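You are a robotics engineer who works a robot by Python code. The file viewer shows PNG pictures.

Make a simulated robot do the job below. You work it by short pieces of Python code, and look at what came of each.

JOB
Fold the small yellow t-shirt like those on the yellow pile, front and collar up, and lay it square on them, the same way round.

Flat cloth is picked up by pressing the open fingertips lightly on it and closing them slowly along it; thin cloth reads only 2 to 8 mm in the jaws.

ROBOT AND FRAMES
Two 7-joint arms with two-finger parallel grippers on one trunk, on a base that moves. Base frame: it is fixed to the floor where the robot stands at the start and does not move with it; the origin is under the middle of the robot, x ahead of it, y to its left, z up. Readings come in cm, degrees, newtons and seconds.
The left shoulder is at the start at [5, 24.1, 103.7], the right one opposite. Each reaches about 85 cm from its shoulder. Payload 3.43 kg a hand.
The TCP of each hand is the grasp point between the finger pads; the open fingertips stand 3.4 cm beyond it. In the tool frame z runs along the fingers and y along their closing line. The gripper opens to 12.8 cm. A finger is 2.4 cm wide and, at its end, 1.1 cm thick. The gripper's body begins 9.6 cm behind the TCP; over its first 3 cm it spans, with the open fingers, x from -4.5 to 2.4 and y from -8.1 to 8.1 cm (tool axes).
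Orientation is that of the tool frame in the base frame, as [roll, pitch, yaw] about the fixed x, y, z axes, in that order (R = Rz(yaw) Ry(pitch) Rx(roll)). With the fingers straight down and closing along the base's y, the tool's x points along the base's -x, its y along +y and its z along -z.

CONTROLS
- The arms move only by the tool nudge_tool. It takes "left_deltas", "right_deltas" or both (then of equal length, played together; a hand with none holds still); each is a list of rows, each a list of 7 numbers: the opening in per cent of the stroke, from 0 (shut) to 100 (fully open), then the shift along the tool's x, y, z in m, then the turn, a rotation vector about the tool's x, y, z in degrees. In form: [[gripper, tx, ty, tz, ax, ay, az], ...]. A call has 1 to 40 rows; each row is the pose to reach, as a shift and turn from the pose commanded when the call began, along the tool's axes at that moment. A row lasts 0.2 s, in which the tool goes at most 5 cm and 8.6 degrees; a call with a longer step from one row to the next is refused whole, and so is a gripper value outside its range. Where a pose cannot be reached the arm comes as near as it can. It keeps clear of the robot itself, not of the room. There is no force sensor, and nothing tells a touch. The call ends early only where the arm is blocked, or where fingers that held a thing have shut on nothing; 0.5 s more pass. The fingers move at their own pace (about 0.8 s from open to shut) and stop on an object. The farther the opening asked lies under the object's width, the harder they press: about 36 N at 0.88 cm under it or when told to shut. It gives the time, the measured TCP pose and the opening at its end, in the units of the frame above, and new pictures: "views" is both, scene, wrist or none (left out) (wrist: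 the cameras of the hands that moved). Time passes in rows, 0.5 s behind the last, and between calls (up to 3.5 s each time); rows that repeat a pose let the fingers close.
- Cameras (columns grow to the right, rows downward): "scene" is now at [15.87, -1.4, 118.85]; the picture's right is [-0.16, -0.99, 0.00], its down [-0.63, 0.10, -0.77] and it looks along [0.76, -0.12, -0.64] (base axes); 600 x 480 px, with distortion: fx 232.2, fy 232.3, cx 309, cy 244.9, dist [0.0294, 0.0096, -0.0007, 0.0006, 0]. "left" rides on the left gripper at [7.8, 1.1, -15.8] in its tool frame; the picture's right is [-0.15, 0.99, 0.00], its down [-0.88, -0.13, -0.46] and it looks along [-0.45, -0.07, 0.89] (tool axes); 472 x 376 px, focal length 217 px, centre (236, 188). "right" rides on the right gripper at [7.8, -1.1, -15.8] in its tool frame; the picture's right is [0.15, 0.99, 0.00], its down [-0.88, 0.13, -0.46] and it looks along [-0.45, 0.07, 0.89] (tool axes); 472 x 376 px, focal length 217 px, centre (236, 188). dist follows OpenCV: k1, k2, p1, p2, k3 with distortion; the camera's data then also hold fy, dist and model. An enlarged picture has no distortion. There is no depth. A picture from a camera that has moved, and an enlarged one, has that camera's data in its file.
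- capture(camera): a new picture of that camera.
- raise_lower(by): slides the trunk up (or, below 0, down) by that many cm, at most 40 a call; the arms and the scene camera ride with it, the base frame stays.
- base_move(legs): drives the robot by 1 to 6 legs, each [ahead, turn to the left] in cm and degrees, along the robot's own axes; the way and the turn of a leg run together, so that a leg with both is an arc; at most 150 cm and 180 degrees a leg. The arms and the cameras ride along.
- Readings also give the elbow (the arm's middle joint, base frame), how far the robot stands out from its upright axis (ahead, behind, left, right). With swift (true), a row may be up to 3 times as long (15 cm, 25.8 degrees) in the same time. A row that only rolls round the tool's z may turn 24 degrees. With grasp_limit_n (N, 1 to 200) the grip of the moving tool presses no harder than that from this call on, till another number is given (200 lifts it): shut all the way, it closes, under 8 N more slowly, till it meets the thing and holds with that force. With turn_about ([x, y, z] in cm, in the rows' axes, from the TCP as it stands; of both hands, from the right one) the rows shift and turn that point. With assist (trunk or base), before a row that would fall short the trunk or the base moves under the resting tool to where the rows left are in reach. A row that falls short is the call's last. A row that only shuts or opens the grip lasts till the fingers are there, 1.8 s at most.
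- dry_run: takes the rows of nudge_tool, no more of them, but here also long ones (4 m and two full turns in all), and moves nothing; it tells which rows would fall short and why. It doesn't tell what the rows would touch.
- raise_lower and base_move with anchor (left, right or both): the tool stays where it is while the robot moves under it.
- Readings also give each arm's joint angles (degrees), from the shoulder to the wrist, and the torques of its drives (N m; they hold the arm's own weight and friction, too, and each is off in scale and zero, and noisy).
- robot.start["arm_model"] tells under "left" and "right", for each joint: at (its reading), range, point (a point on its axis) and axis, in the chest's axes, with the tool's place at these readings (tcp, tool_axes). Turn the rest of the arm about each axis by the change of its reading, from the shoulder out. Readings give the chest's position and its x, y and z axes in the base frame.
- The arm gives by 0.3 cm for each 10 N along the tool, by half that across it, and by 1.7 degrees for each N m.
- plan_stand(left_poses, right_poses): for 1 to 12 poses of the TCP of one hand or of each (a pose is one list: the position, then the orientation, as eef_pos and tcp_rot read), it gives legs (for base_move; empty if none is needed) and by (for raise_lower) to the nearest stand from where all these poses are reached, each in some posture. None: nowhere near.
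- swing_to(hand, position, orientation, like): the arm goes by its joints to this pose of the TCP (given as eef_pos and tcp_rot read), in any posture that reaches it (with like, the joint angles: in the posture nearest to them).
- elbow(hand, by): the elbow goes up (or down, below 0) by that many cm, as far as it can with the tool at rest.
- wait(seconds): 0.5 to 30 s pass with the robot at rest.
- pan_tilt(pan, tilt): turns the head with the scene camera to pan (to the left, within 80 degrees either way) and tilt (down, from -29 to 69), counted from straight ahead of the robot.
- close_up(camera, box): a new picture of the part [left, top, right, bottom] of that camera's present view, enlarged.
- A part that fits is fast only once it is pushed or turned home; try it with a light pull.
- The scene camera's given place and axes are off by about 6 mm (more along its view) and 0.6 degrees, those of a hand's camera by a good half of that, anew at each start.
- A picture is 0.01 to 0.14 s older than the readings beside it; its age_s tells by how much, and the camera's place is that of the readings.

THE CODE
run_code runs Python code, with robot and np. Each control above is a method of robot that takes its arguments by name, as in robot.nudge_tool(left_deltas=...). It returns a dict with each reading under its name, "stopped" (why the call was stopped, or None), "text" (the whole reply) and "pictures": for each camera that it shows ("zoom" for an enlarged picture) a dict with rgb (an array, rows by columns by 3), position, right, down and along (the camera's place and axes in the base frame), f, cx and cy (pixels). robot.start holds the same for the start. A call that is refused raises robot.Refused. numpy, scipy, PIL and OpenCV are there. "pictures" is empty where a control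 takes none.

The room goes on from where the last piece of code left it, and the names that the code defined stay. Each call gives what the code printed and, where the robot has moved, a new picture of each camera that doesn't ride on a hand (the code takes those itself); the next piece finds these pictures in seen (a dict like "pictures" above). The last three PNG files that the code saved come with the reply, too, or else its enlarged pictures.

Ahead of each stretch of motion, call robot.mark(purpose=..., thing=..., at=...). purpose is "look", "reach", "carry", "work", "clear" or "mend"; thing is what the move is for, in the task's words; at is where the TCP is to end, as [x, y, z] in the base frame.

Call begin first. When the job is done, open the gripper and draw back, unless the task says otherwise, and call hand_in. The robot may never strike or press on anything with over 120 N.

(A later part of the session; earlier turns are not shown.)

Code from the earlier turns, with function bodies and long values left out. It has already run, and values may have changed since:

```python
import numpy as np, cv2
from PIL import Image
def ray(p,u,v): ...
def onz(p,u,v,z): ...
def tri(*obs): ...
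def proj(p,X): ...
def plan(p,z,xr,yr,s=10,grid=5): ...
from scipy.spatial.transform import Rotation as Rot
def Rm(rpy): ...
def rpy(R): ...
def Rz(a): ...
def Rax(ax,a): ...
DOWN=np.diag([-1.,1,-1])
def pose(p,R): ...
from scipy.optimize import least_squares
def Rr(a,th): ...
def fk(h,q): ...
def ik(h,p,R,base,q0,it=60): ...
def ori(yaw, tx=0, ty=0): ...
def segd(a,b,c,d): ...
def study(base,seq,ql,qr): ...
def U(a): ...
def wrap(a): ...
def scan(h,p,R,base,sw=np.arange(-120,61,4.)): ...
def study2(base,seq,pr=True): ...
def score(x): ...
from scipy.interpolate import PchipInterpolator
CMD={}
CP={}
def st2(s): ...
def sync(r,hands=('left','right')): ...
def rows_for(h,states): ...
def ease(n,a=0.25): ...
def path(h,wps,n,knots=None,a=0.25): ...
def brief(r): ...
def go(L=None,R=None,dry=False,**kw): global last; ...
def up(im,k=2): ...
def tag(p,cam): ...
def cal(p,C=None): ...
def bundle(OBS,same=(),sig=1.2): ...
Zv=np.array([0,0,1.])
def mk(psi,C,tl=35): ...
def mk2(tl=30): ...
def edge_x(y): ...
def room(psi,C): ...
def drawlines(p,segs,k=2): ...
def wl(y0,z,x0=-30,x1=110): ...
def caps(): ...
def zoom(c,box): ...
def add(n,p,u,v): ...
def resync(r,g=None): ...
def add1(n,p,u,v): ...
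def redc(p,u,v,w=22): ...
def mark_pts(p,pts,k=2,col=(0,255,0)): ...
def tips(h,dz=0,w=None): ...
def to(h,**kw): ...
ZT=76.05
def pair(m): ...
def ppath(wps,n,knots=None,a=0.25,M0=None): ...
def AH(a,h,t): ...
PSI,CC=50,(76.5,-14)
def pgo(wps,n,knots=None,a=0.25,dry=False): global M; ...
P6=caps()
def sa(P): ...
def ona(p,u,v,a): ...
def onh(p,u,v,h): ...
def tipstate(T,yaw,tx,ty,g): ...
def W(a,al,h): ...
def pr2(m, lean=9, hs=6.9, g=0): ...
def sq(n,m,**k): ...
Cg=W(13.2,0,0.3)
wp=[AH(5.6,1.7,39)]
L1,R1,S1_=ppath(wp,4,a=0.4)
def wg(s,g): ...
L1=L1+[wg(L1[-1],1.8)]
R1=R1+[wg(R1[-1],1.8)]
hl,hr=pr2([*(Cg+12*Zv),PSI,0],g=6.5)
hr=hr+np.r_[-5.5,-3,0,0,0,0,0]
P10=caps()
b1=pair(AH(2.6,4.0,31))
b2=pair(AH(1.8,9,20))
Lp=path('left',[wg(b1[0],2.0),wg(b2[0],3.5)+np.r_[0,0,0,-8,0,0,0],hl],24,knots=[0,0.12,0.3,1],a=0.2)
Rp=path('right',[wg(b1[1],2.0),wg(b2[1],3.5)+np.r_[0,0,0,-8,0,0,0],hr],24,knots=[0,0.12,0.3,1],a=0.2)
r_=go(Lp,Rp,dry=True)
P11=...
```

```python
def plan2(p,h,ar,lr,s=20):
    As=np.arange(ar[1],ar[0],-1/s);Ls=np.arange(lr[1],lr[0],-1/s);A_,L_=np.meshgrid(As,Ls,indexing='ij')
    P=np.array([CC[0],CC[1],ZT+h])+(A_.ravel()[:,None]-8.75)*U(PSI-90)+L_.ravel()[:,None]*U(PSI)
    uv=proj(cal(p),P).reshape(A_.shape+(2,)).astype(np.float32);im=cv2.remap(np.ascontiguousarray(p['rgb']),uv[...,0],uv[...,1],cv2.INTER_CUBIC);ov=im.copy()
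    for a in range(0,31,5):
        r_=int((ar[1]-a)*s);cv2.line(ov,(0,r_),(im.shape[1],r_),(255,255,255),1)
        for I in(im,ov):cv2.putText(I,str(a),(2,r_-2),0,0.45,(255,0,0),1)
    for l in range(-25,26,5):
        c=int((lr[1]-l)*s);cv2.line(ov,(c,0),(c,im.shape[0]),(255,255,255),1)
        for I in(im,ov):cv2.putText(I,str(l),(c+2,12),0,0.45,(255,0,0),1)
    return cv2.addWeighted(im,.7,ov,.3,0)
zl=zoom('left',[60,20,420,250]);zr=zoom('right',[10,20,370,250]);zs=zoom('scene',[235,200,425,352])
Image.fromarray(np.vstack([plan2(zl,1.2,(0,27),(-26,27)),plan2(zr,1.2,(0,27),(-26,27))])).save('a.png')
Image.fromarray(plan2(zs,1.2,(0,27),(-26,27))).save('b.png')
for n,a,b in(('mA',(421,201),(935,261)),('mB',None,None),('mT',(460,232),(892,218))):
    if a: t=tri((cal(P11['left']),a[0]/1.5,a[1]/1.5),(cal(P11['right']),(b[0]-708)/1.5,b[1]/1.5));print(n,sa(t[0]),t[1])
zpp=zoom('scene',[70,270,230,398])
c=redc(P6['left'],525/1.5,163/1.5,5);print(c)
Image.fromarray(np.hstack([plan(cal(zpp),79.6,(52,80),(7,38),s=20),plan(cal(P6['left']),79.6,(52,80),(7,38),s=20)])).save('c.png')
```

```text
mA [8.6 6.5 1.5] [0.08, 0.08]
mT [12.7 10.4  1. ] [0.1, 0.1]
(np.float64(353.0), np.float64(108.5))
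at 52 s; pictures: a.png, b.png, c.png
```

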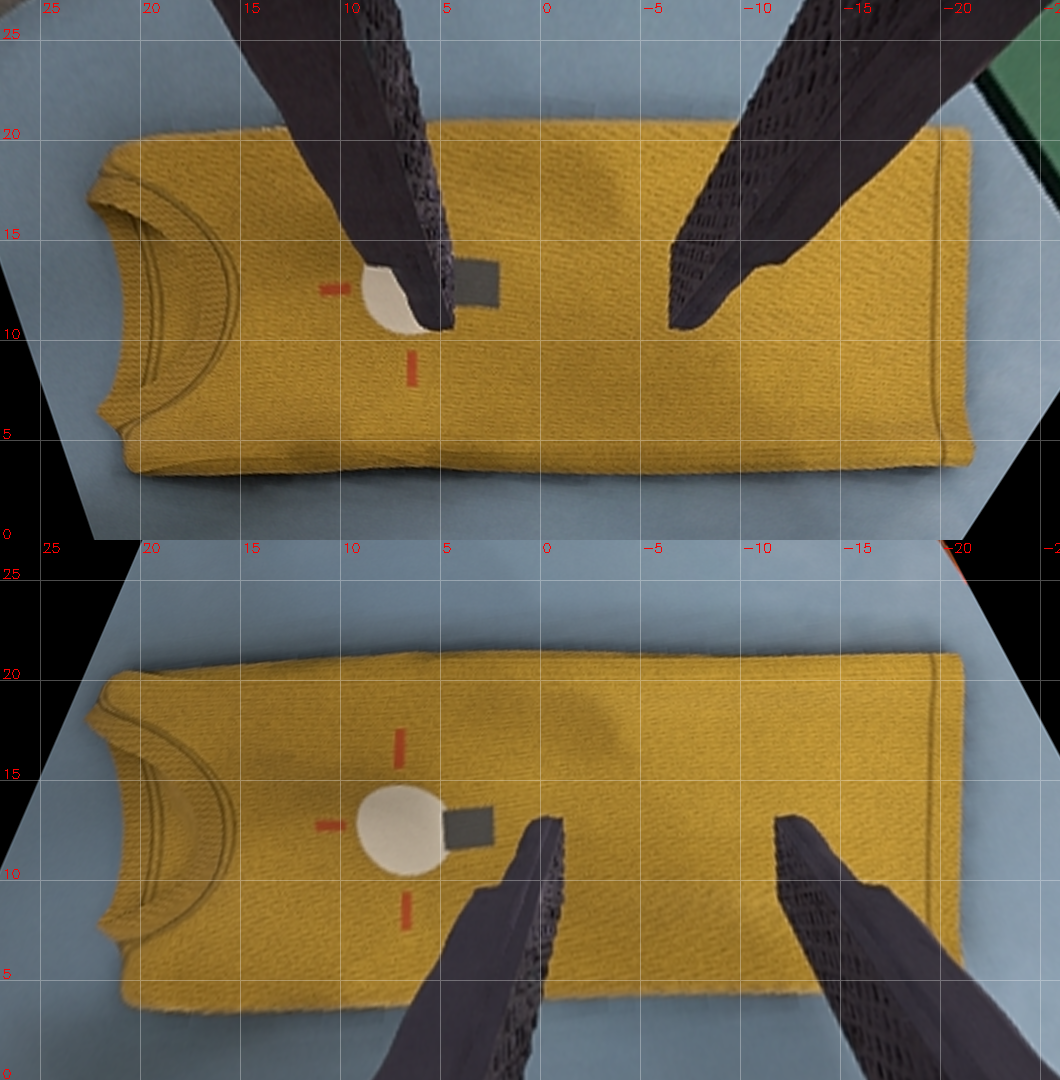

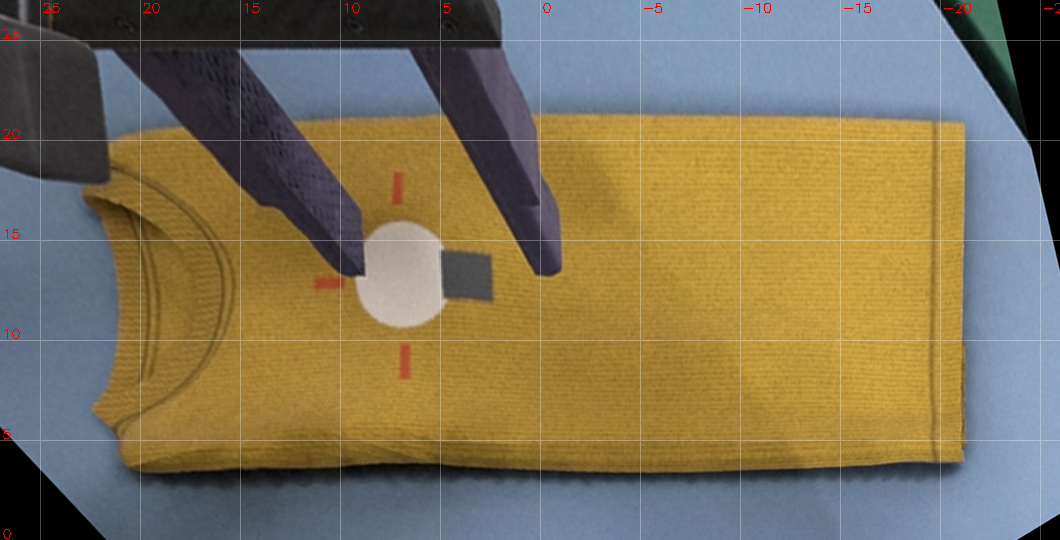

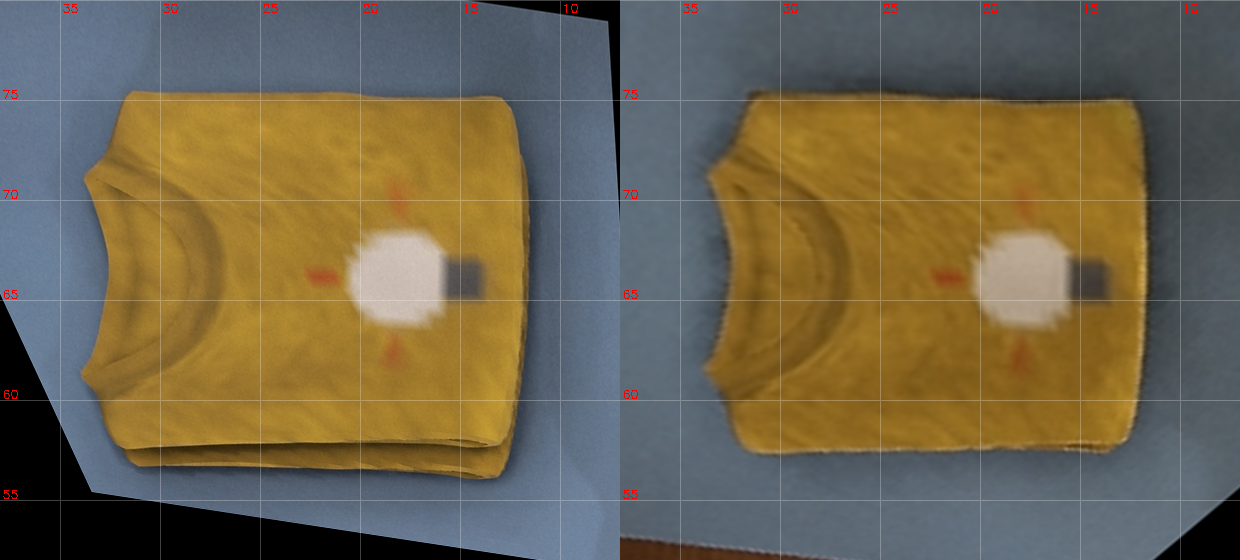

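```python
Cg=W(12.45,-0.6,0.28)
gl,gr=pr2([*Cg,PSI,0],hs=6.85,g=6.5);print(gl,gr)
robot.mark(purpose='reach',thing='the middle of the small yellow t-shirt',at=[float(v) for v in gr[:3]])
r=robot.base_move(legs=[[0,14]],anchor='both');brief(r);print(r['chest axes']);last=r
resync(r)
up_=np.r_[0,0,4.5,0,0,0,0]
Lp=path('left',[gl+up_,gl],14,knots=[0,0.6,1],a=0.3);Rp=path('right',[gr+up_,gr],14,knots=[0,0.6,1],a=0.3)
go(Lp,Rp,dry=True)
```

```text
[ 73.29384588 -12.09296163  79.68814036 -40.           0.
   9.           6.5       ] [  84.60353787  -21.58292001   79.68814036 -220.            0.
    9.            6.5       ]
t 54.7 stopped None
left [74.15, -12.09, 91.77] [-179.9, 8.9, 139.9] w 6.48 q [102.4, 3.4, -106.0, 82.3, 98.6, -70.2, 42.1] el [64.6, 18.9, 121.4] tq [15.02, 1.12, 6.51, -1.74, -0.1, 0.11, -0.03]
right [80.23, -24.55, 91.85] [179.8, 8.9, -39.8] w 6.33 q [88.5, 28.6, -87.3, 67.5, -83.5, 94.0, 74.0] el [57.1, -41.9, 114.6] tq [15.12, 0.44, 5.46, -0.42, 0.28, 0.09, -0.03]
chest [27.24, -1.95, 115.24] base [27.41, -1.91, -4.7]
[[0.9963, -0.0861, -0.0001], [0.0861, 0.9963, 0.0], [0.0, 0.0, 1.0]]
left [ 74.15 -12.09  91.77 -40.1   -0.1    8.9    6.5 ]
right [ 8.023e+01 -2.455e+01  9.185e+01 -2.198e+02  2.000e-01  8.900e+00
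  6.500e+00]
every row is in reach
at 55 s; pictures: scene
```

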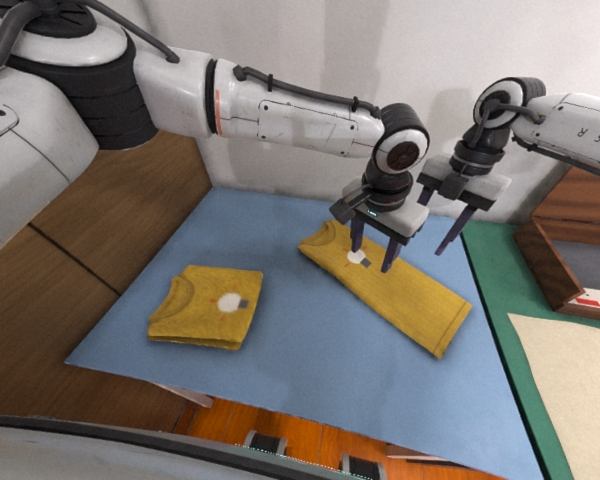

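```python
r=go(Lp,Rp)
P12=caps()
Image.fromarray(up(np.hstack([P12['left']['rgb'],P12['right']['rgb']]),1.5)).save('a.png')
```

```text
t 57.8 stopped None
left [73.34, -12.15, 80.0] [-179.9, 9.1, 139.9] w 6.48 q [90.5, 0.5, -113.7, 79.4, 88.3, -60.2, 45.6] el [65.1, 17.4, 114.9] tq [12.69, -0.07, 4.5, -0.91, -0.06, 0.11, -0.05]
right [84.57, -21.57, 79.84] [179.8, 8.9, -39.7] w 6.33 q [77.9, 12.2, -90.3, 39.7, -87.6, 83.4, 61.7] el [59.7, -33.6, 109.0] tq [14.98, 1.29, 3.09, 0.16, 0.05, -0.08, 0.08]
chest [27.16, -1.92, 115.46] base [27.41, -1.91, -4.7]
at 58 s; pictures: scene, a.png
```

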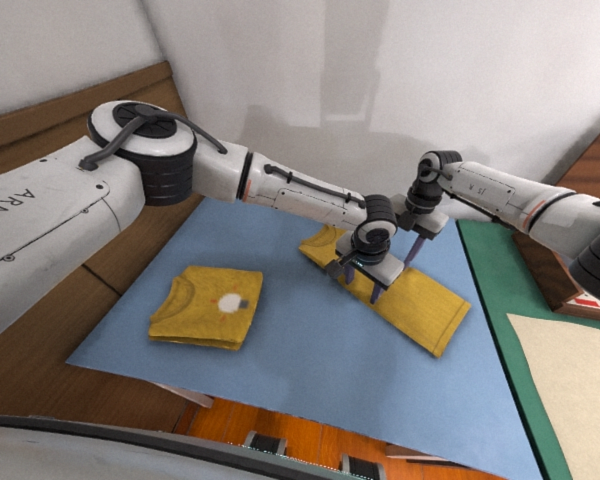

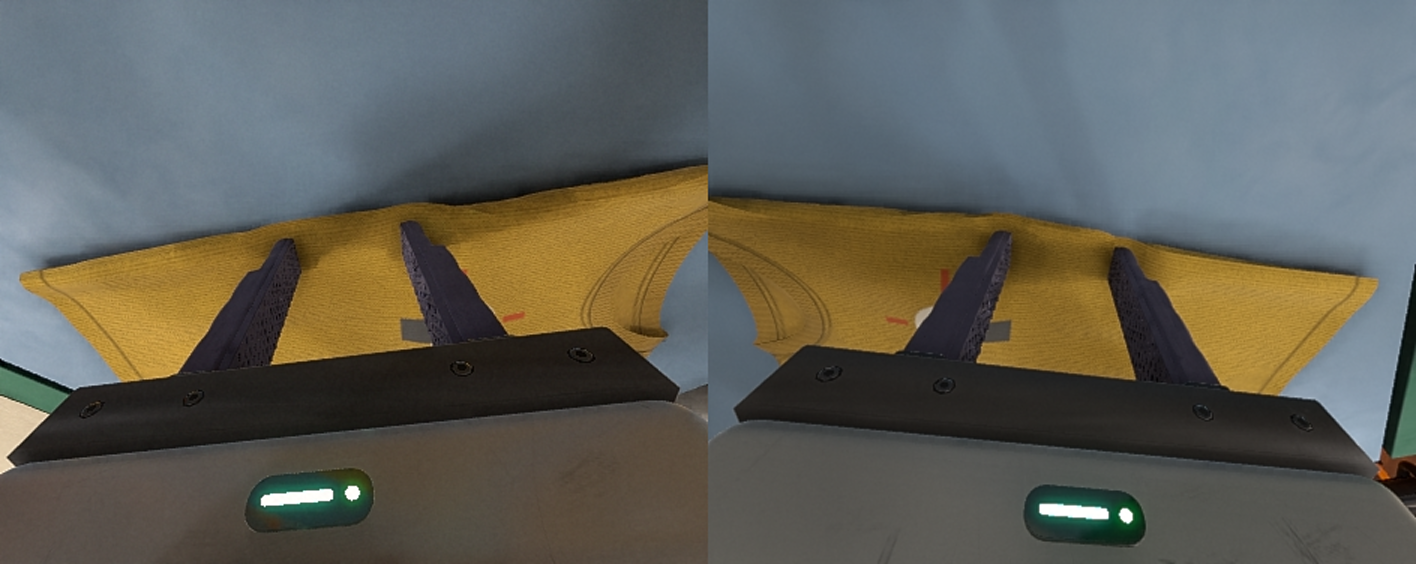

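```python
robot.mark(purpose='work',thing='pinch the small yellow t-shirt across its middle',at=[float(v) for v in gl[:3]])
gs=[5.8,5.1,4.4,3.7,3.0,2.3,1.6,0]
zr_=CMD['right'][2]-0.12
r=go([to('left',g=g) for g in gs],[to('right',g=g,z=zr_) for g in gs])
P13=caps()
a=zoom('left',[150,110,320,245]);b=zoom('right',[150,110,320,245]);zs=zoom('scene',[285,215,480,371])
Image.fromarray(up(np.hstack([P13['left']['rgb'],P13['right']['rgb']]),1.5)).save('a.png');Image.fromarray(up(np.hstack([a['rgb'],b['rgb']]),1.5)).save('b.png');Image.fromarray(up(zs['rgb'],1.5)).save('c.png')
```

```text
t 66.0 stopped None
left [73.35, -12.16, 80.0] [-180.0, 9.2, 139.9] w 0.86 q [90.4, 0.5, -113.7, 79.4, 88.0, -60.3, 45.8] el [65.1, 17.4, 114.9] tq [12.54, -0.29, 4.76, -0.23, 0.22, 0.12, 0.0]
right [84.59, -21.54, 79.86] [-179.9, 8.9, -39.8] w 0.84 q [77.8, 12.5, -90.2, 40.2, -87.5, 83.2, 61.9] el [59.6, -33.7, 109.0] tq [13.91, 0.77, 2.72, -0.18, -0.04, -0.22, 0.01]
chest [27.15, -1.92, 115.44] base [27.41, -1.91, -4.7]
at 68 s; pictures: scene, a.png, b.png, c.png
```

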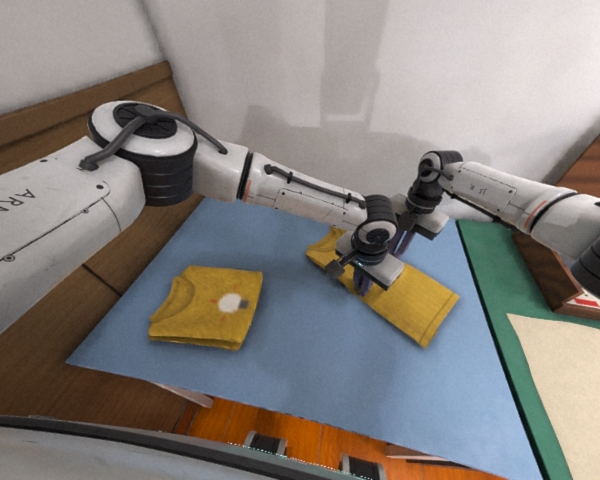

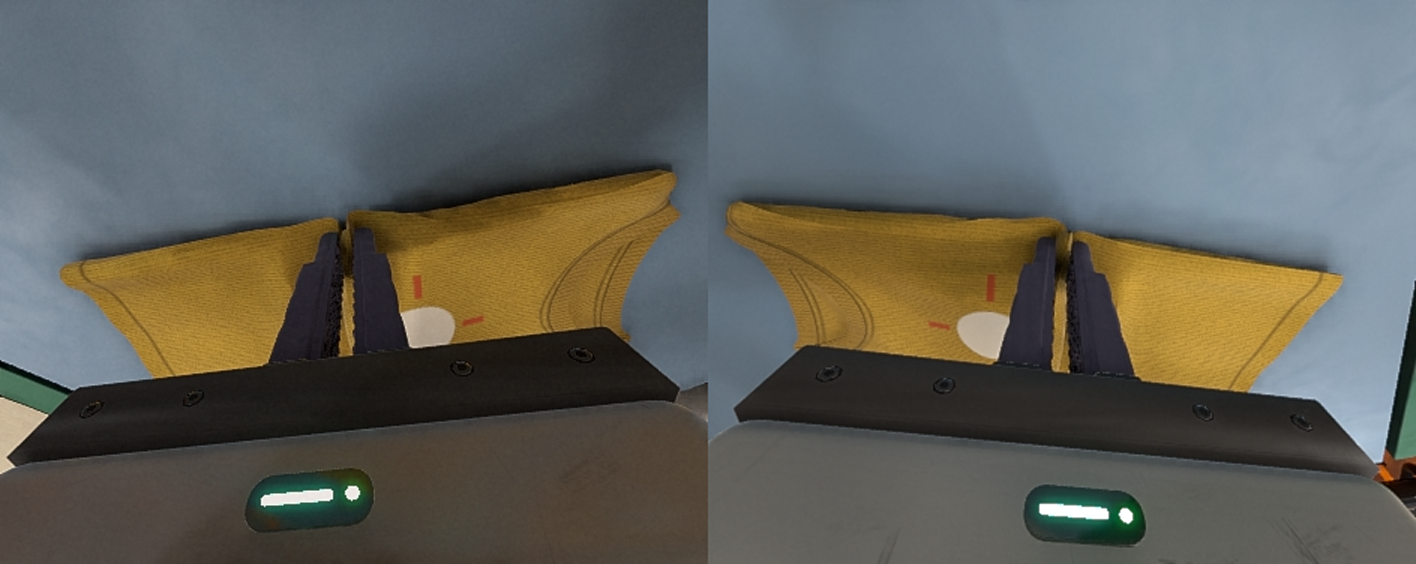

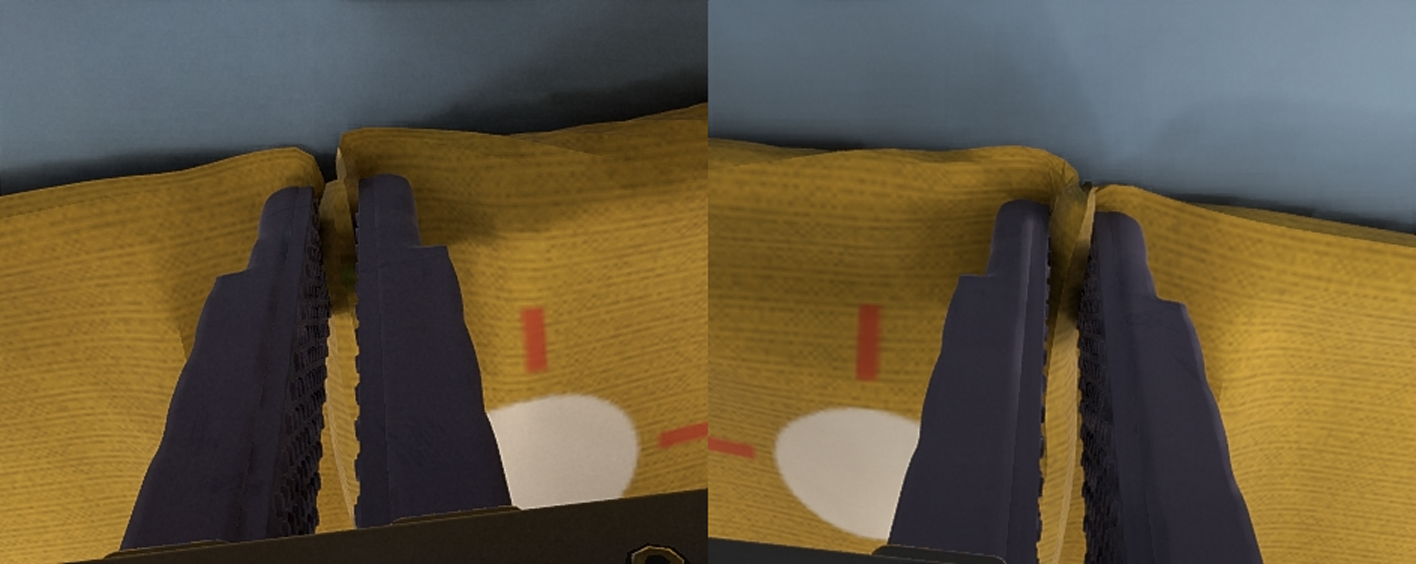

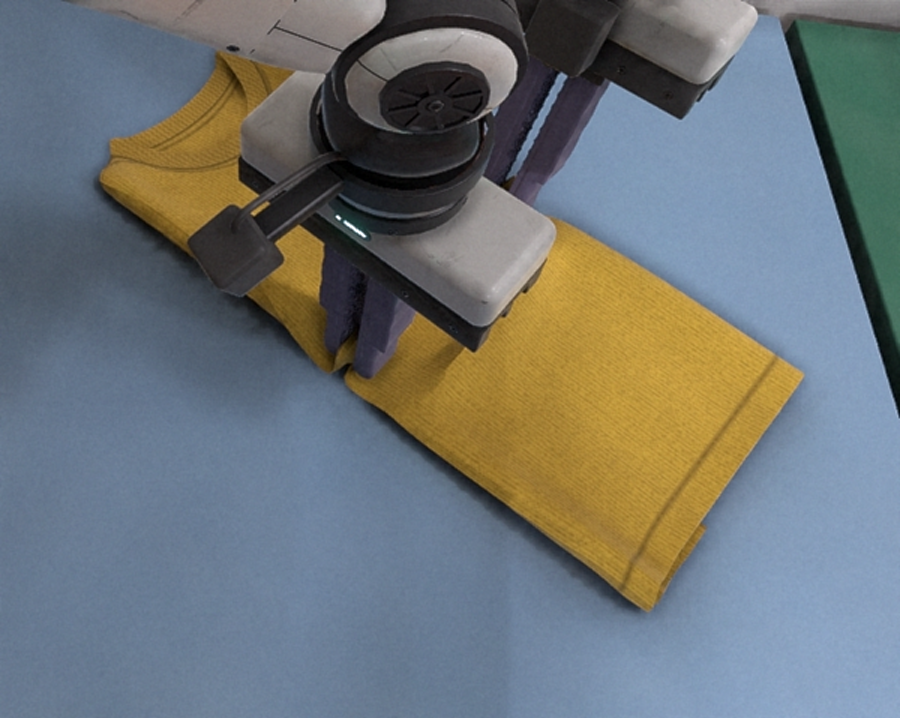

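```python
def wall_y(x): return 49.3-0.11*(x-52)
def basepose(b,h3,h0=-4.94,p0=(27.24,-1.95)):
    th=np.radians(h3-h0);ch=b*np.sinc(th/2/np.pi);hm=np.radians((h3+h0)/2)
    return (p0[0]+ch*np.cos(hm),p0[1]+ch*np.sin(hm),h3,115.2)
def evalb(base,t0,t1):
    out=[];cl=99
    for m in([66.45,34.5,102,90,t0],[66.45,33.5,98,90,t0],[66.45,24,89.5,90,(t0+t1)/2],[66.45,14,81.3,90,t1],[66.45,10.5,84,90,t1-8]):
        l,r_=pr2(m,hs=6.85);mm=[]
        for h,s in(('left',l),('right',r_)):
            z=scan(h,*st2(s),base,np.array([-15,0,15.,30]))
            if z is None: mm.append(-99);continue
            mm.append(int(z[1].max()))
            if h=='left': cl=min(cl,(wall_y(z[2][:,0])-z[2][:,1]-7)[2])
        out.append(mm)
    return round(cl,1),out
for b in(0,-4,-7):
    for h3 in(25,30,35):
        for t0,t1 in((35,30),):
            print(b,h3,t0,t1,evalb(basepose(b,h3),t0,t1))
print(robot.dry_run(left_deltas=[[0,0,0,-0.01,0,0,0]]))
```

```text
0 25 35 30 (np.float64(-1.1), [[17, 28], [19, 31], [23, 48], [13, 46], [14, 44]])
0 30 35 30 (np.float64(-0.0), [[18, 37], [20, 40], [23, 52], [9, 41], [10, 39]])
0 35 35 30 (np.float64(1.3), [[19, 45], [21, 48], [18, 46], [7, 36], [7, 33]])
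-4 25 35 30 (np.float64(0.8), [[18, 23], [20, 27], [24, 45], [13, 55], [14, 49]])
-4 30 35 30 (np.float64(2.1), [[19, 33], [21, 36], [22, 53], [8, 51], [12, 48]])
-4 35 35 30 (np.float64(3.6), [[20, 42], [22, 45], [17, 56], [7, 45], [7, 43]])
-7 25 35 30 (np.float64(2.5), [[19, 16], [21, 21], [24, 42], [13, 55], [14, 47]])
-7 30 35 30 (np.float64(3.9), [[20, 28], [22, 32], [21, 50], [10, 57], [11, 48]])
-7 35 35 30 (np.float64(5.6), [[21, 38], [23, 41], [16, 56], [5, 53], [6, 49]])
{'stopped': None, 'text': 'every row is in reach', 'every row is in reach': '', 'pictures': {}}
at 68 s; pictures: scene
```

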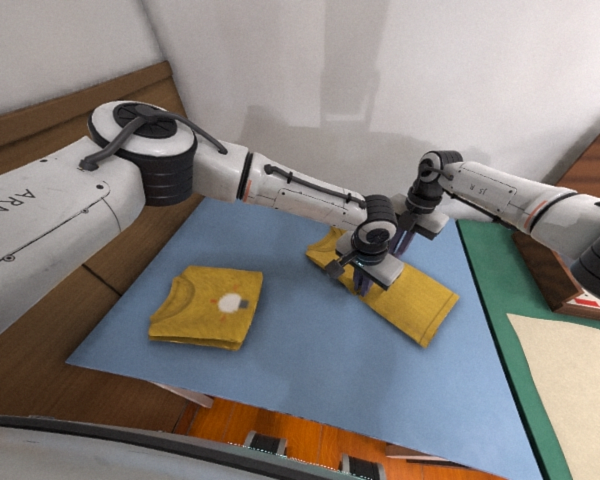

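```python
HS=6.85
M2=np.r_[Cg,PSI,0]
def qpath(wps,n,knots=None,a=0.25,g=0):
    Wp=np.array([M2]+list(wps),float);k=np.linspace(0,1,len(Wp)) if knots is None else np.array(knots,float)
    S=PchipInterpolator(k,Wp)(ease(n,a));P=[pr2(s,hs=HS,g=g) for s in S]
    return [p[0] for p in P],[p[1] for p in P],S
def qgo(wps,n,knots=None,a=0.25,dry=False):
    global M2
    L_,R_,S=qpath(wps,n,knots,a);r=go(L_,R_,dry=dry)
    if not dry:M2=S[-1]
    return r
wp=[np.r_[Cg+14*Zv,PSI,1],np.r_[Cg+[-0.8,1.5,26.5],PSI+2,10]]
r_=qgo(wp,20,dry=True)
if 'every row' in r_['text']:
    robot.mark(purpose='work',thing='fold the small yellow t-shirt in half by lifting its middle',at=[float(v) for v in pr2(wp[-1],hs=HS)[0][:3]])
    r=qgo(wp,20)
    P14=caps();zs=zoom('scene',[280,150,480,350])
    Image.fromarray(up(np.hstack([P14['left']['rgb'],P14['right']['rgb']]),1.5)).save('a.png');Image.fromarray(up(zs['rgb'],2)).save('b.png')
```

```text
every row is in reach
t 72.0 stopped None
left [71.98, -11.27, 106.17] [169.8, 8.8, 140.4] w 0.84 q [118.8, 0.0, -98.8, 81.6, 106.4, -87.3, 45.3] el [61.3, 17.4, 130.0] tq [14.22, 2.6, 6.02, -3.0, -0.14, -0.15, -0.06]
right [83.57, -20.29, 106.16] [-170.0, 8.9, -36.7] w 0.8 q [99.6, 21.9, -79.6, 56.6, -78.0, 100.4, 70.8] el [58.2, -38.6, 120.6] tq [15.88, 0.81, 4.99, -0.54, 0.32, -0.16, -0.02]
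chest [27.25, -1.95, 115.34] base [27.41, -1.91, -4.7]
at 73 s; pictures: scene, a.png, b.png
```

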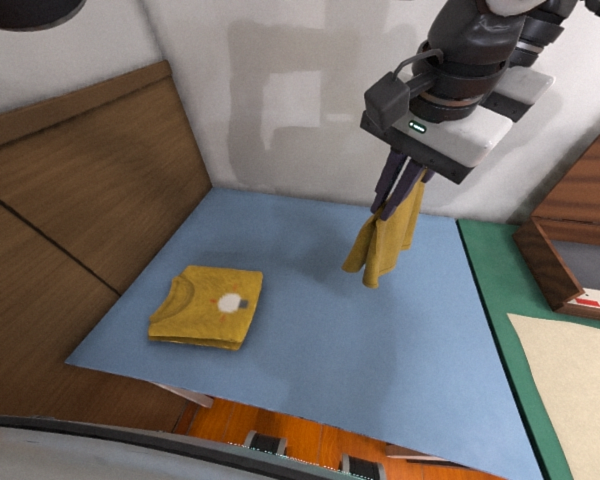

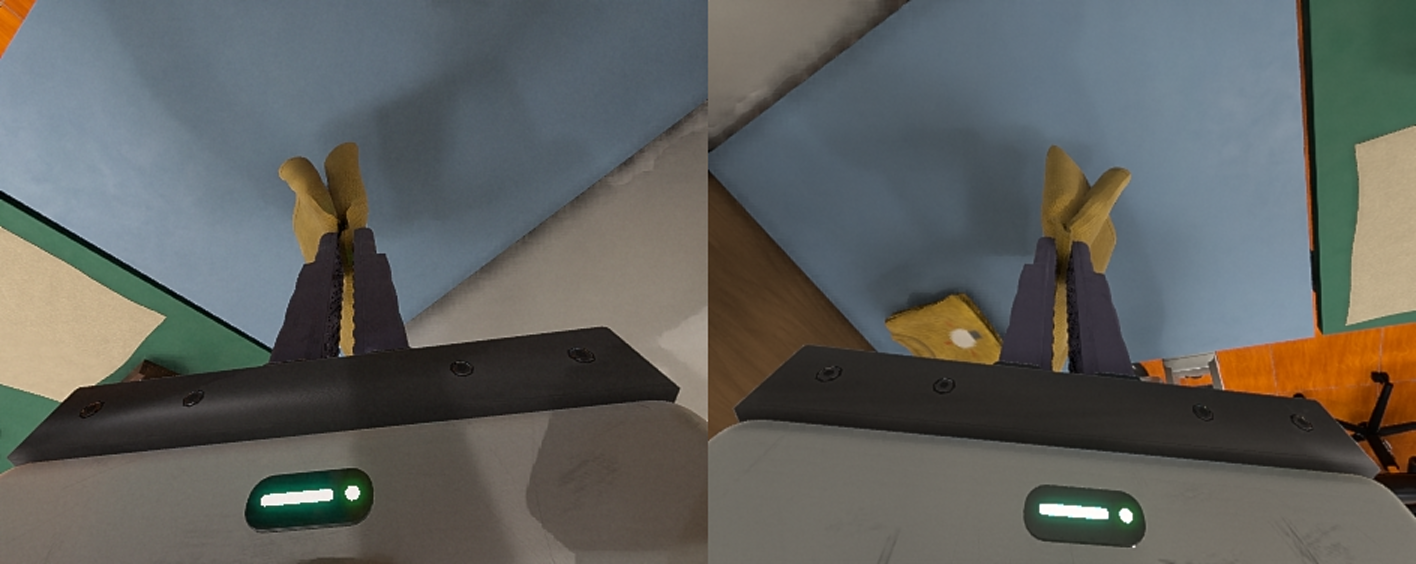

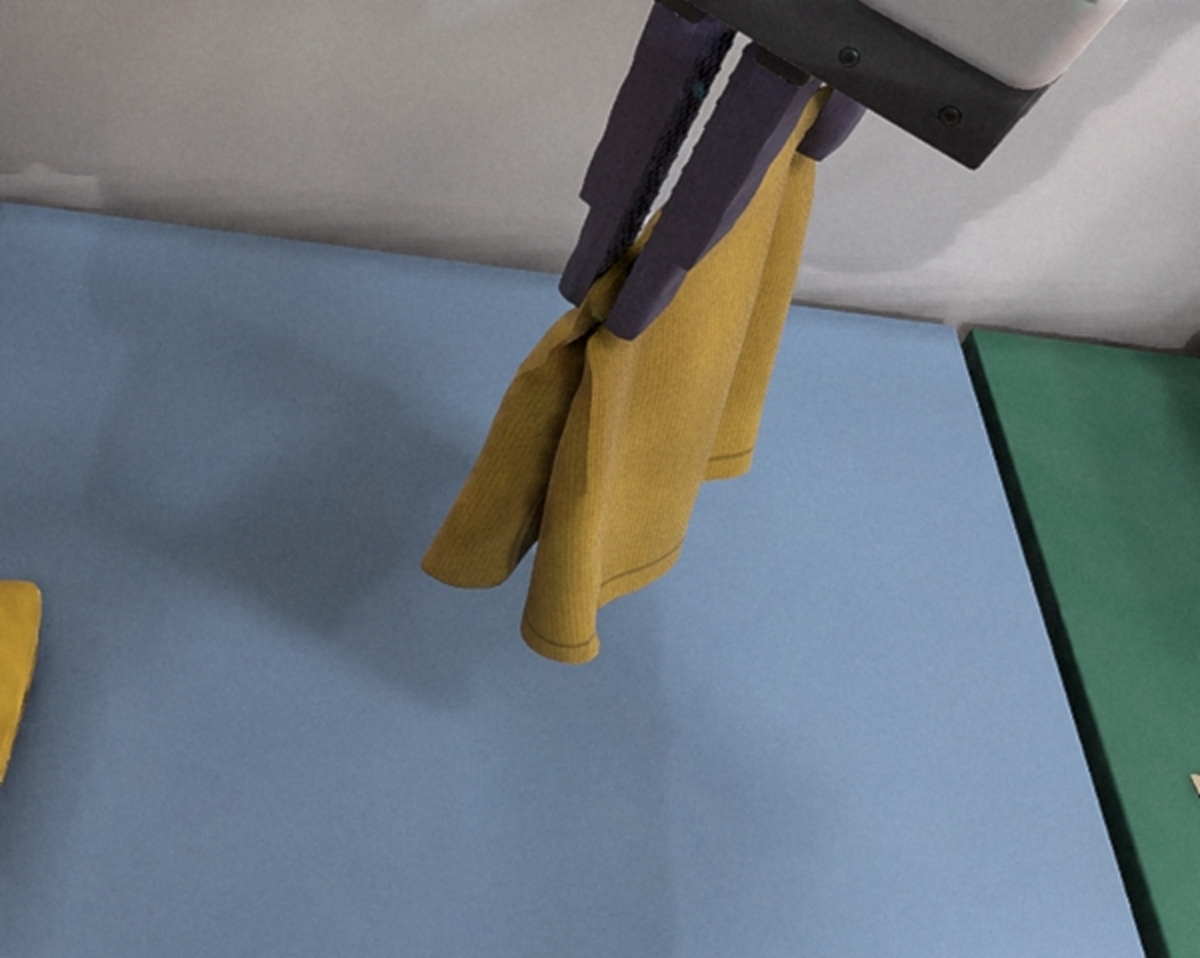

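```python
def rel(P):
    q=np.array(P)-M2[:3];return np.round([q@U(M2[3]-90),q@U(M2[3]),q[2]],1)
for n,a,b in(('hem near',(560,660),(293,158)),('collar near',(455,583),(345,143))):
    t=tri((cal(zs),a[0]/2,a[1]/2),(cal(P14['left']),b[0]/1.5,b[1]/1.5));print(n,rel(t[0]),t[1])
t=tri((cal(zs),745/2,472/2),(cal(P14['right']),(1124-708)/1.5,169/1.5));print('hem far',rel(t[0]),t[1])
robot.mark(purpose='carry',thing='the folded yellow t-shirt to the yellow pile',at=[63.5,15,106])
r=robot.base_move(legs=[[-7.5,35]]);brief(r);print(r['chest axes']);last=r
```

```text
hem near [ -8.3  -2.9 -17.9] [0.4, 0.4]
collar near [ -9.2   2.5 -16.4] [0.4, 0.4]
hem far [  8.2  -3.5 -18.5] [0.32, 0.32]
t 75.2 stopped None
left [62.21, 14.03, 106.14] [169.8, 8.8, 174.7] w 0.82 q [118.7, 0.0, -98.8, 81.7, 106.3, -87.4, 45.3] el [37.3, 31.7, 130.0] tq [14.32, 2.76, 5.71, -2.77, -0.2, -0.09, -0.05]
right [76.94, 13.12, 106.17] [-169.8, 8.8, -1.8] w 0.8 q [99.5, 22.1, -79.5, 56.7, -78.0, 100.3, 70.3] el [66.3, -16.4, 120.6] tq [15.75, 0.9, 5.13, -0.17, 0.28, -0.21, 0.01]
chest [20.03, -3.48, 115.34] base [19.96, -3.83, 29.4]
[[0.8712, 0.491, 0.0], [-0.491, 0.8712, -0.0002], [-0.0001, 0.0002, 1.0]]
at 76 s; pictures: scene
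```

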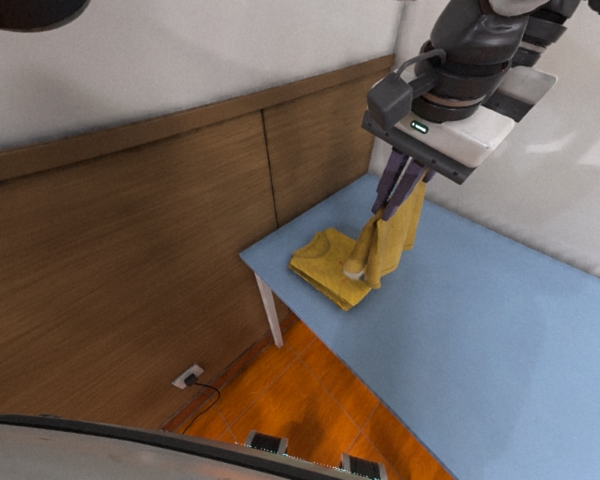

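```python
resync(last)
tl_=[CP[h][0]+3.4*CP[h][1][:,2] for h in('left','right')];v=tl_[1]-tl_[0]
M2=np.r_[(tl_[0]+tl_[1])/2,np.degrees(np.arctan2(v[1],v[0]))+90,10];print(M2,np.linalg.norm(v)/2,pr2(M2,hs=HS))
P15=caps()
def onwall(p,u,v,off=0):
    o,d=ray(cal(p),u,v);n=np.array([0.11,1,0]);return (o+d*((np.array([52,49.3-off,0])-o)@n)/(d@n)).round(1)
print(onwall(P15['scene'],20,147),onwall(P15['scene'],263,90),onwall(P15['scene'],263,110),onwall(P15['scene'],187,377))
t=tri((cal(P15['scene']),263,110),(cal(P14['scene']),2,201));print(t)
wp=[[66.45,36,102,90,33],[66.45,34,97.5,90,33],[66.45,24,89,90,33],[66.45,14.3,81.6,90,33],[66.45,11,84,90,25]]
r_=qgo(wp,40,a=0.01,dry=True)
for m in wp:
    l,r_=pr2(m,hs=HS);z=scan('left',*st2(l),(20.03,-3.48,29.4,115.3),np.array([0,15.,30]));print(z[1].round(),z[2].round(1).tolist(),(wall_y(z[2][:,0])-z[2][:,1]-7).round(1))
```

```text
left [ 62.21  14.03 106.14  -5.3   10.2    8.8    0.  ]
right [  76.94   13.12  106.17 -181.8   -10.2     8.8     0.  ]
[ 69.61129561  14.1600489  102.84812589  86.46598325  10.        ] 6.848978444358299 [array([ 62.20751088,  14.03305007, 106.15524855,  -5.10943511,
        10.12208915,   8.86216014,   0.        ]), array([  76.94319016,   13.12299563,  106.15524855, -181.9585984 ,
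        -10.12208915,    8.86216014,    0.        ])]
[ 32.6  51.4 112.9] [ 69.3  47.4 112.9] [ 68.7  47.5 109.5] [20.7 52.7 30.6]
(array([ 63.26,  39.47, 110.38]), [2.43, 2.43])
every row is in reach
[ 1. 12. 23.] [[33.9, 42.1, 120.0], [32.8, 41.3, 125.4], [31.8, 39.1, 130.4]] [2.2 3.1 5.4]
[ 3. 14. 25.] [[34.9, 41.4, 117.7], [34.3, 40.7, 123.2], [33.7, 38.5, 128.4]] [2.8 3.6 5.8]
[ 4. 15. 21.] [[39.6, 35.0, 113.3], [39.9, 34.2, 118.7], [39.9, 32.1, 123.8]] [ 8.6  9.4 11.6]
[8. 7. 3.] [[42.4, 26.3, 109.5], [43.1, 25.3, 114.1], [43.3, 23.2, 118.5]] [17.  18.  20.1]
[10.  8.  5.] [[42.6, 26.7, 111.6], [43.0, 25.8, 116.5], [42.8, 23.8, 121.0]] [16.6 17.4 19.5]
at 76 s; pictures: scene
```

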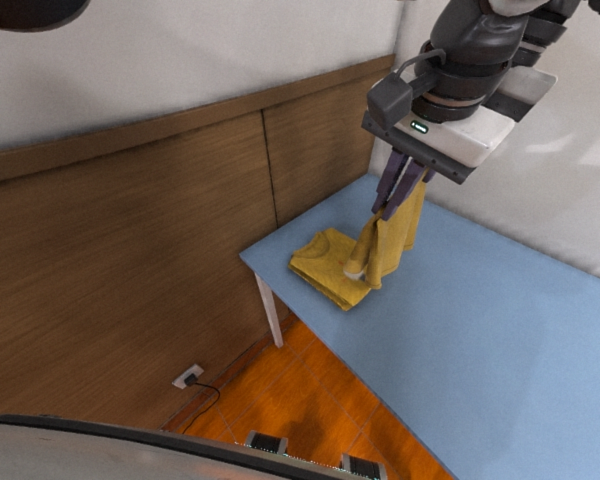

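```python
wp=[[67.3,27,102.8,89,24],[66.45,36,101.5,90,33]]
robot.mark(purpose='carry',thing='the folded yellow t-shirt to the yellow pile',at=[float(v) for v in pr2(wp[-1],hs=HS)[0][:3]])
r=qgo(wp,18,knots=[0,0.58,1],a=0.35)
P16=caps();zs=zoom('scene',[220,130,400,330])
Image.fromarray(up(np.hstack([P16['left']['rgb'],P16['right']['rgb']]),1.5)).save('a.png');Image.fromarray(up(zs['rgb'],2)).save('b.png')
print(r['stands out'])
```

```text
t 80.6 stopped None
left [59.02, 34.2, 104.3] [146.8, 7.6, 175.3] w 0.8 q [122.0, 16.5, -113.9, 96.4, 89.2, -90.0, 41.6] el [31.8, 38.9, 130.8] tq [14.24, 1.1, 5.43, -2.78, -0.48, -0.4, 0.02]
right [73.79, 34.16, 104.34] [-146.6, 7.4, 4.8] w 0.8 q [94.9, -5.6, -73.6, 24.1, -77.7, 77.5, 55.7] el [60.4, -2.8, 118.6] tq [17.66, 1.64, 2.87, 1.25, 0.51, -0.57, 0.04]
chest [20.03, -3.5, 115.42] base [19.95, -3.84, 29.4]
[73.0, 28.0, 38.0, 30.0]
at 81 s; pictures: scene, a.png, b.png
```

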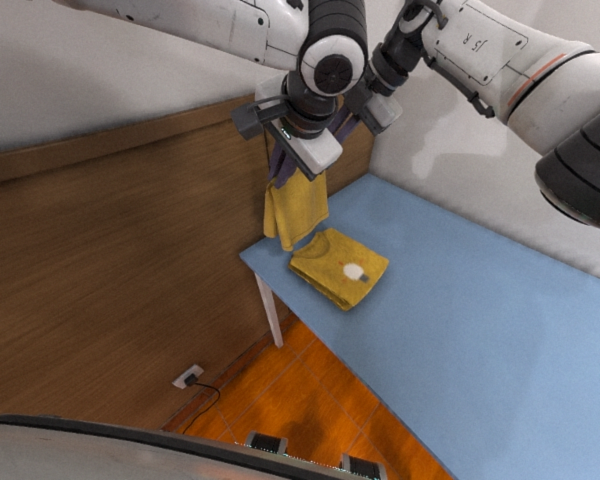

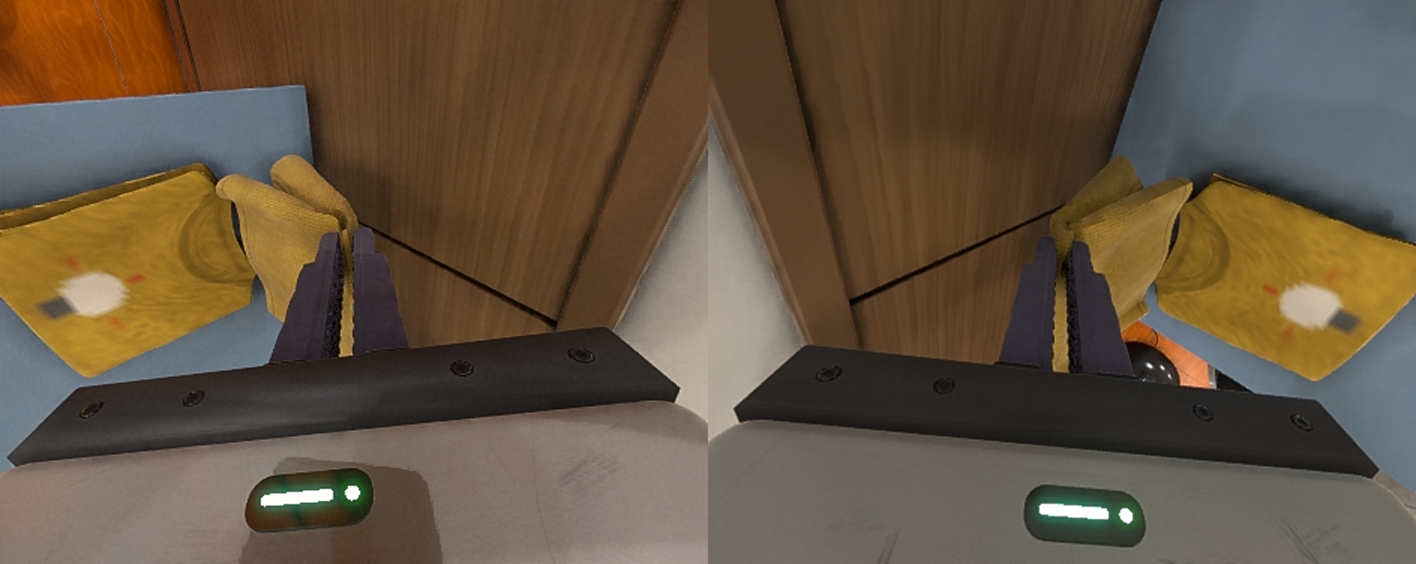

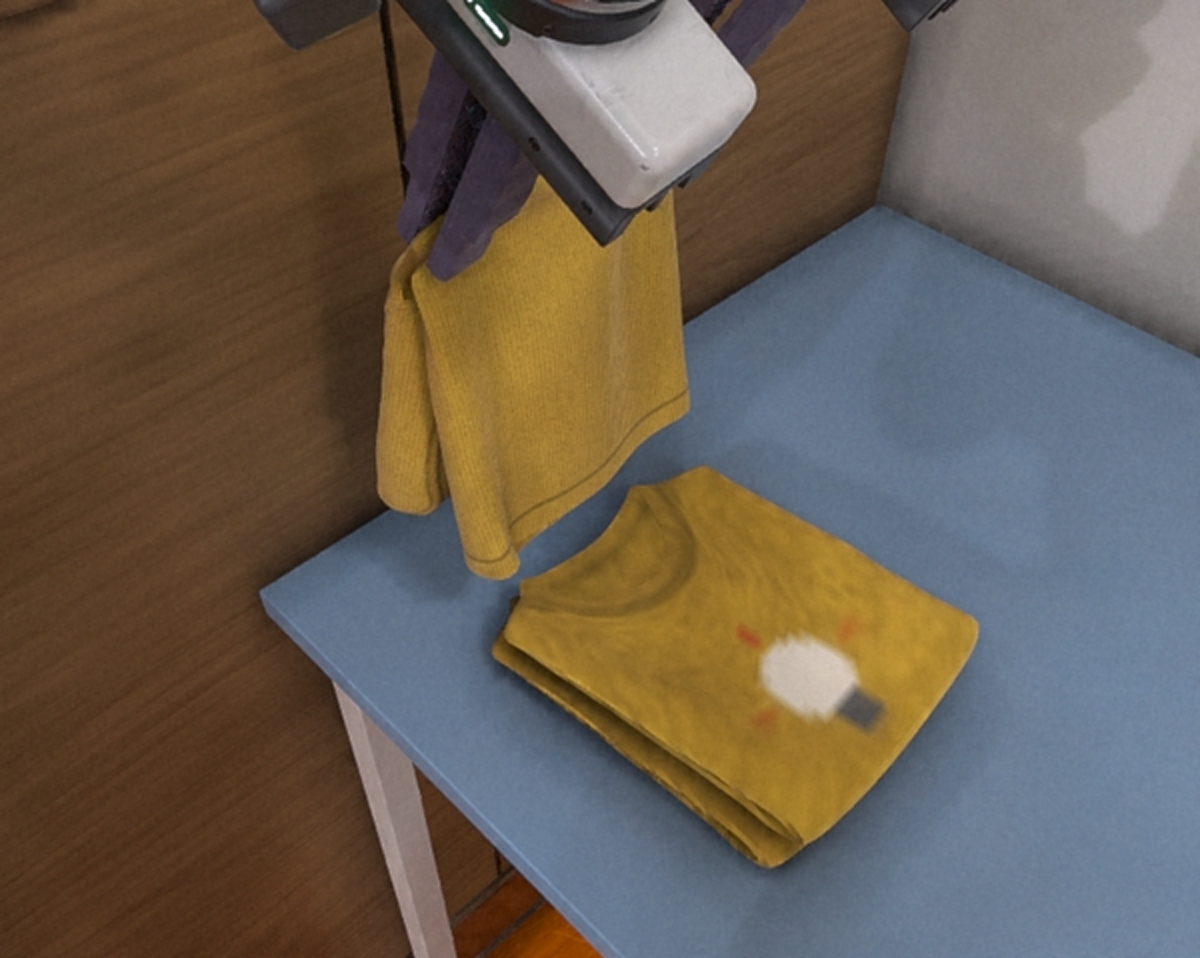

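```python
for n,a,b in(('hem near',(500,578),(222,181)),('collar near',(405,513),(283,157))):
    t=tri((cal(zs),a[0]/2,a[1]/2),(cal(P16['left']),b[0]/1.5,b[1]/1.5));print(n,t)
print('hem far',tri((cal(zs),689/2,410/2),(cal(P16['right']),(1190-708)/1.5,181/1.5)))
print('pile mT',tri((cal(zs),749/2,636/2),(cal(P16['left']),140/1.5,281/1.5),(cal(P16['right']),(1273-708)/1.5,290/1.5)))
print('pile far sh',tri((cal(zs),706/2,466/2),(cal(P16['left']),250/1.5,304/1.5),(cal(P16['right']),(1213-708)/1.5,179/1.5)))
Image.fromarray(np.hstack([plan(cal(zs),79.6,(52,80),(7,38),s=16),plan(cal(P16['left']),79.6,(52,80),(7,38),s=16),plan(cal(P16['right']),79.6,(52,80),(7,38),s=16)])).save('a.png')
```

```text
hem near (array([58.42, 32.94, 83.25]), [0.33, 0.33])
collar near (array([57.57, 38.99, 84.82]), [0.39, 0.39])
hem far (array([75.51, 33.09, 83.38]), [0.14, 0.14])
pile mT (array([66.36, 21.81, 79.68]), [0.05, 0.21, 0.23])
pile far sh (array([75.4 , 31.53, 79.57]), [0.26, 0.21, 0.27])
at 81 s; pictures: a.png
```

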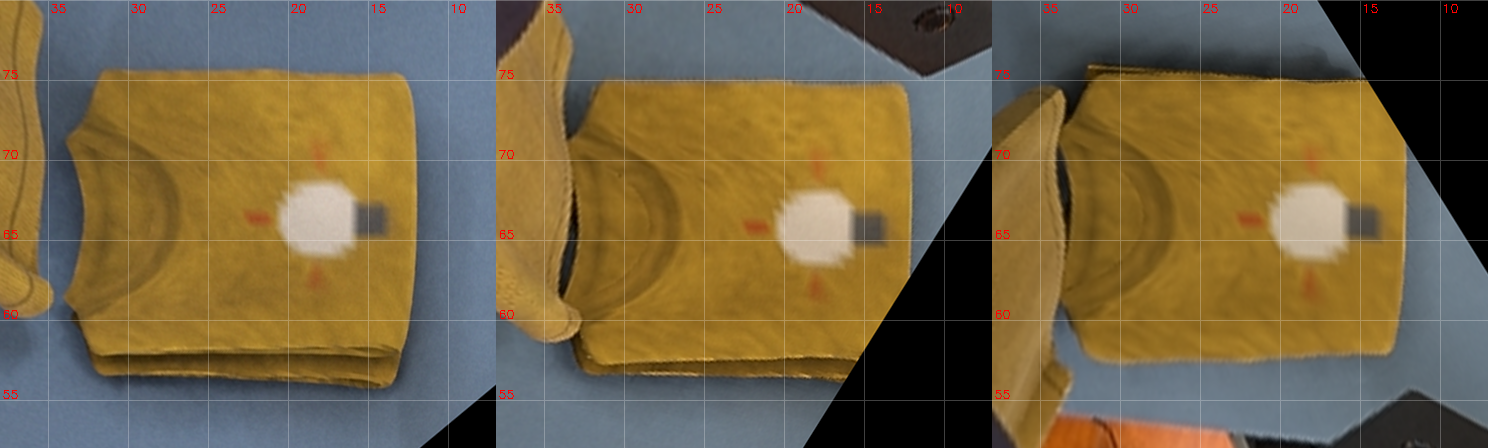

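```python
XP=66.4
wp=[[XP,35.3,97.6,90,33],[XP,31.5,96.4,90,33],[XP,27,93.7,90,33],[XP,23.3,90.8,90,33]]
robot.mark(purpose='carry',thing='lay the folded yellow t-shirt on the yellow pile',at=[float(v) for v in pr2([XP,13.7,81.8,90,33],hs=HS)[0][:3]])
r=qgo(wp,18,knots=[0,0.22,0.45,0.74,1],a=0.2)
P17=caps();zs=zoom('scene',[250,180,420,330])
Image.fromarray(up(np.hstack([P17['left']['rgb'],P17['right']['rgb']]),1.5)).save('a.png');Image.fromarray(up(zs['rgb'],2)).save('b.png')
```

```text
t 85.4 stopped None
left [58.98, 21.49, 93.64] [146.8, 7.6, 175.3] w 0.8 q [111.2, -3.2, -115.0, 94.7, 87.0, -88.6, 62.4] el [39.6, 31.1, 125.8] tq [13.51, 2.5, 5.34, -2.11, -0.37, -0.42, -0.04]
right [73.74, 21.49, 93.63] [-146.6, 7.4, 4.8] w 0.8 q [79.8, 27.6, -76.8, 72.9, -81.9, 66.8, 67.5] el [66.8, -19.3, 110.8] tq [15.58, 0.4, 6.34, 0.55, 0.43, -0.48, -0.02]
chest [20.02, -3.49, 115.39] base [19.95, -3.84, 29.4]
at 88 s; pictures: scene, a.png, b.png
```

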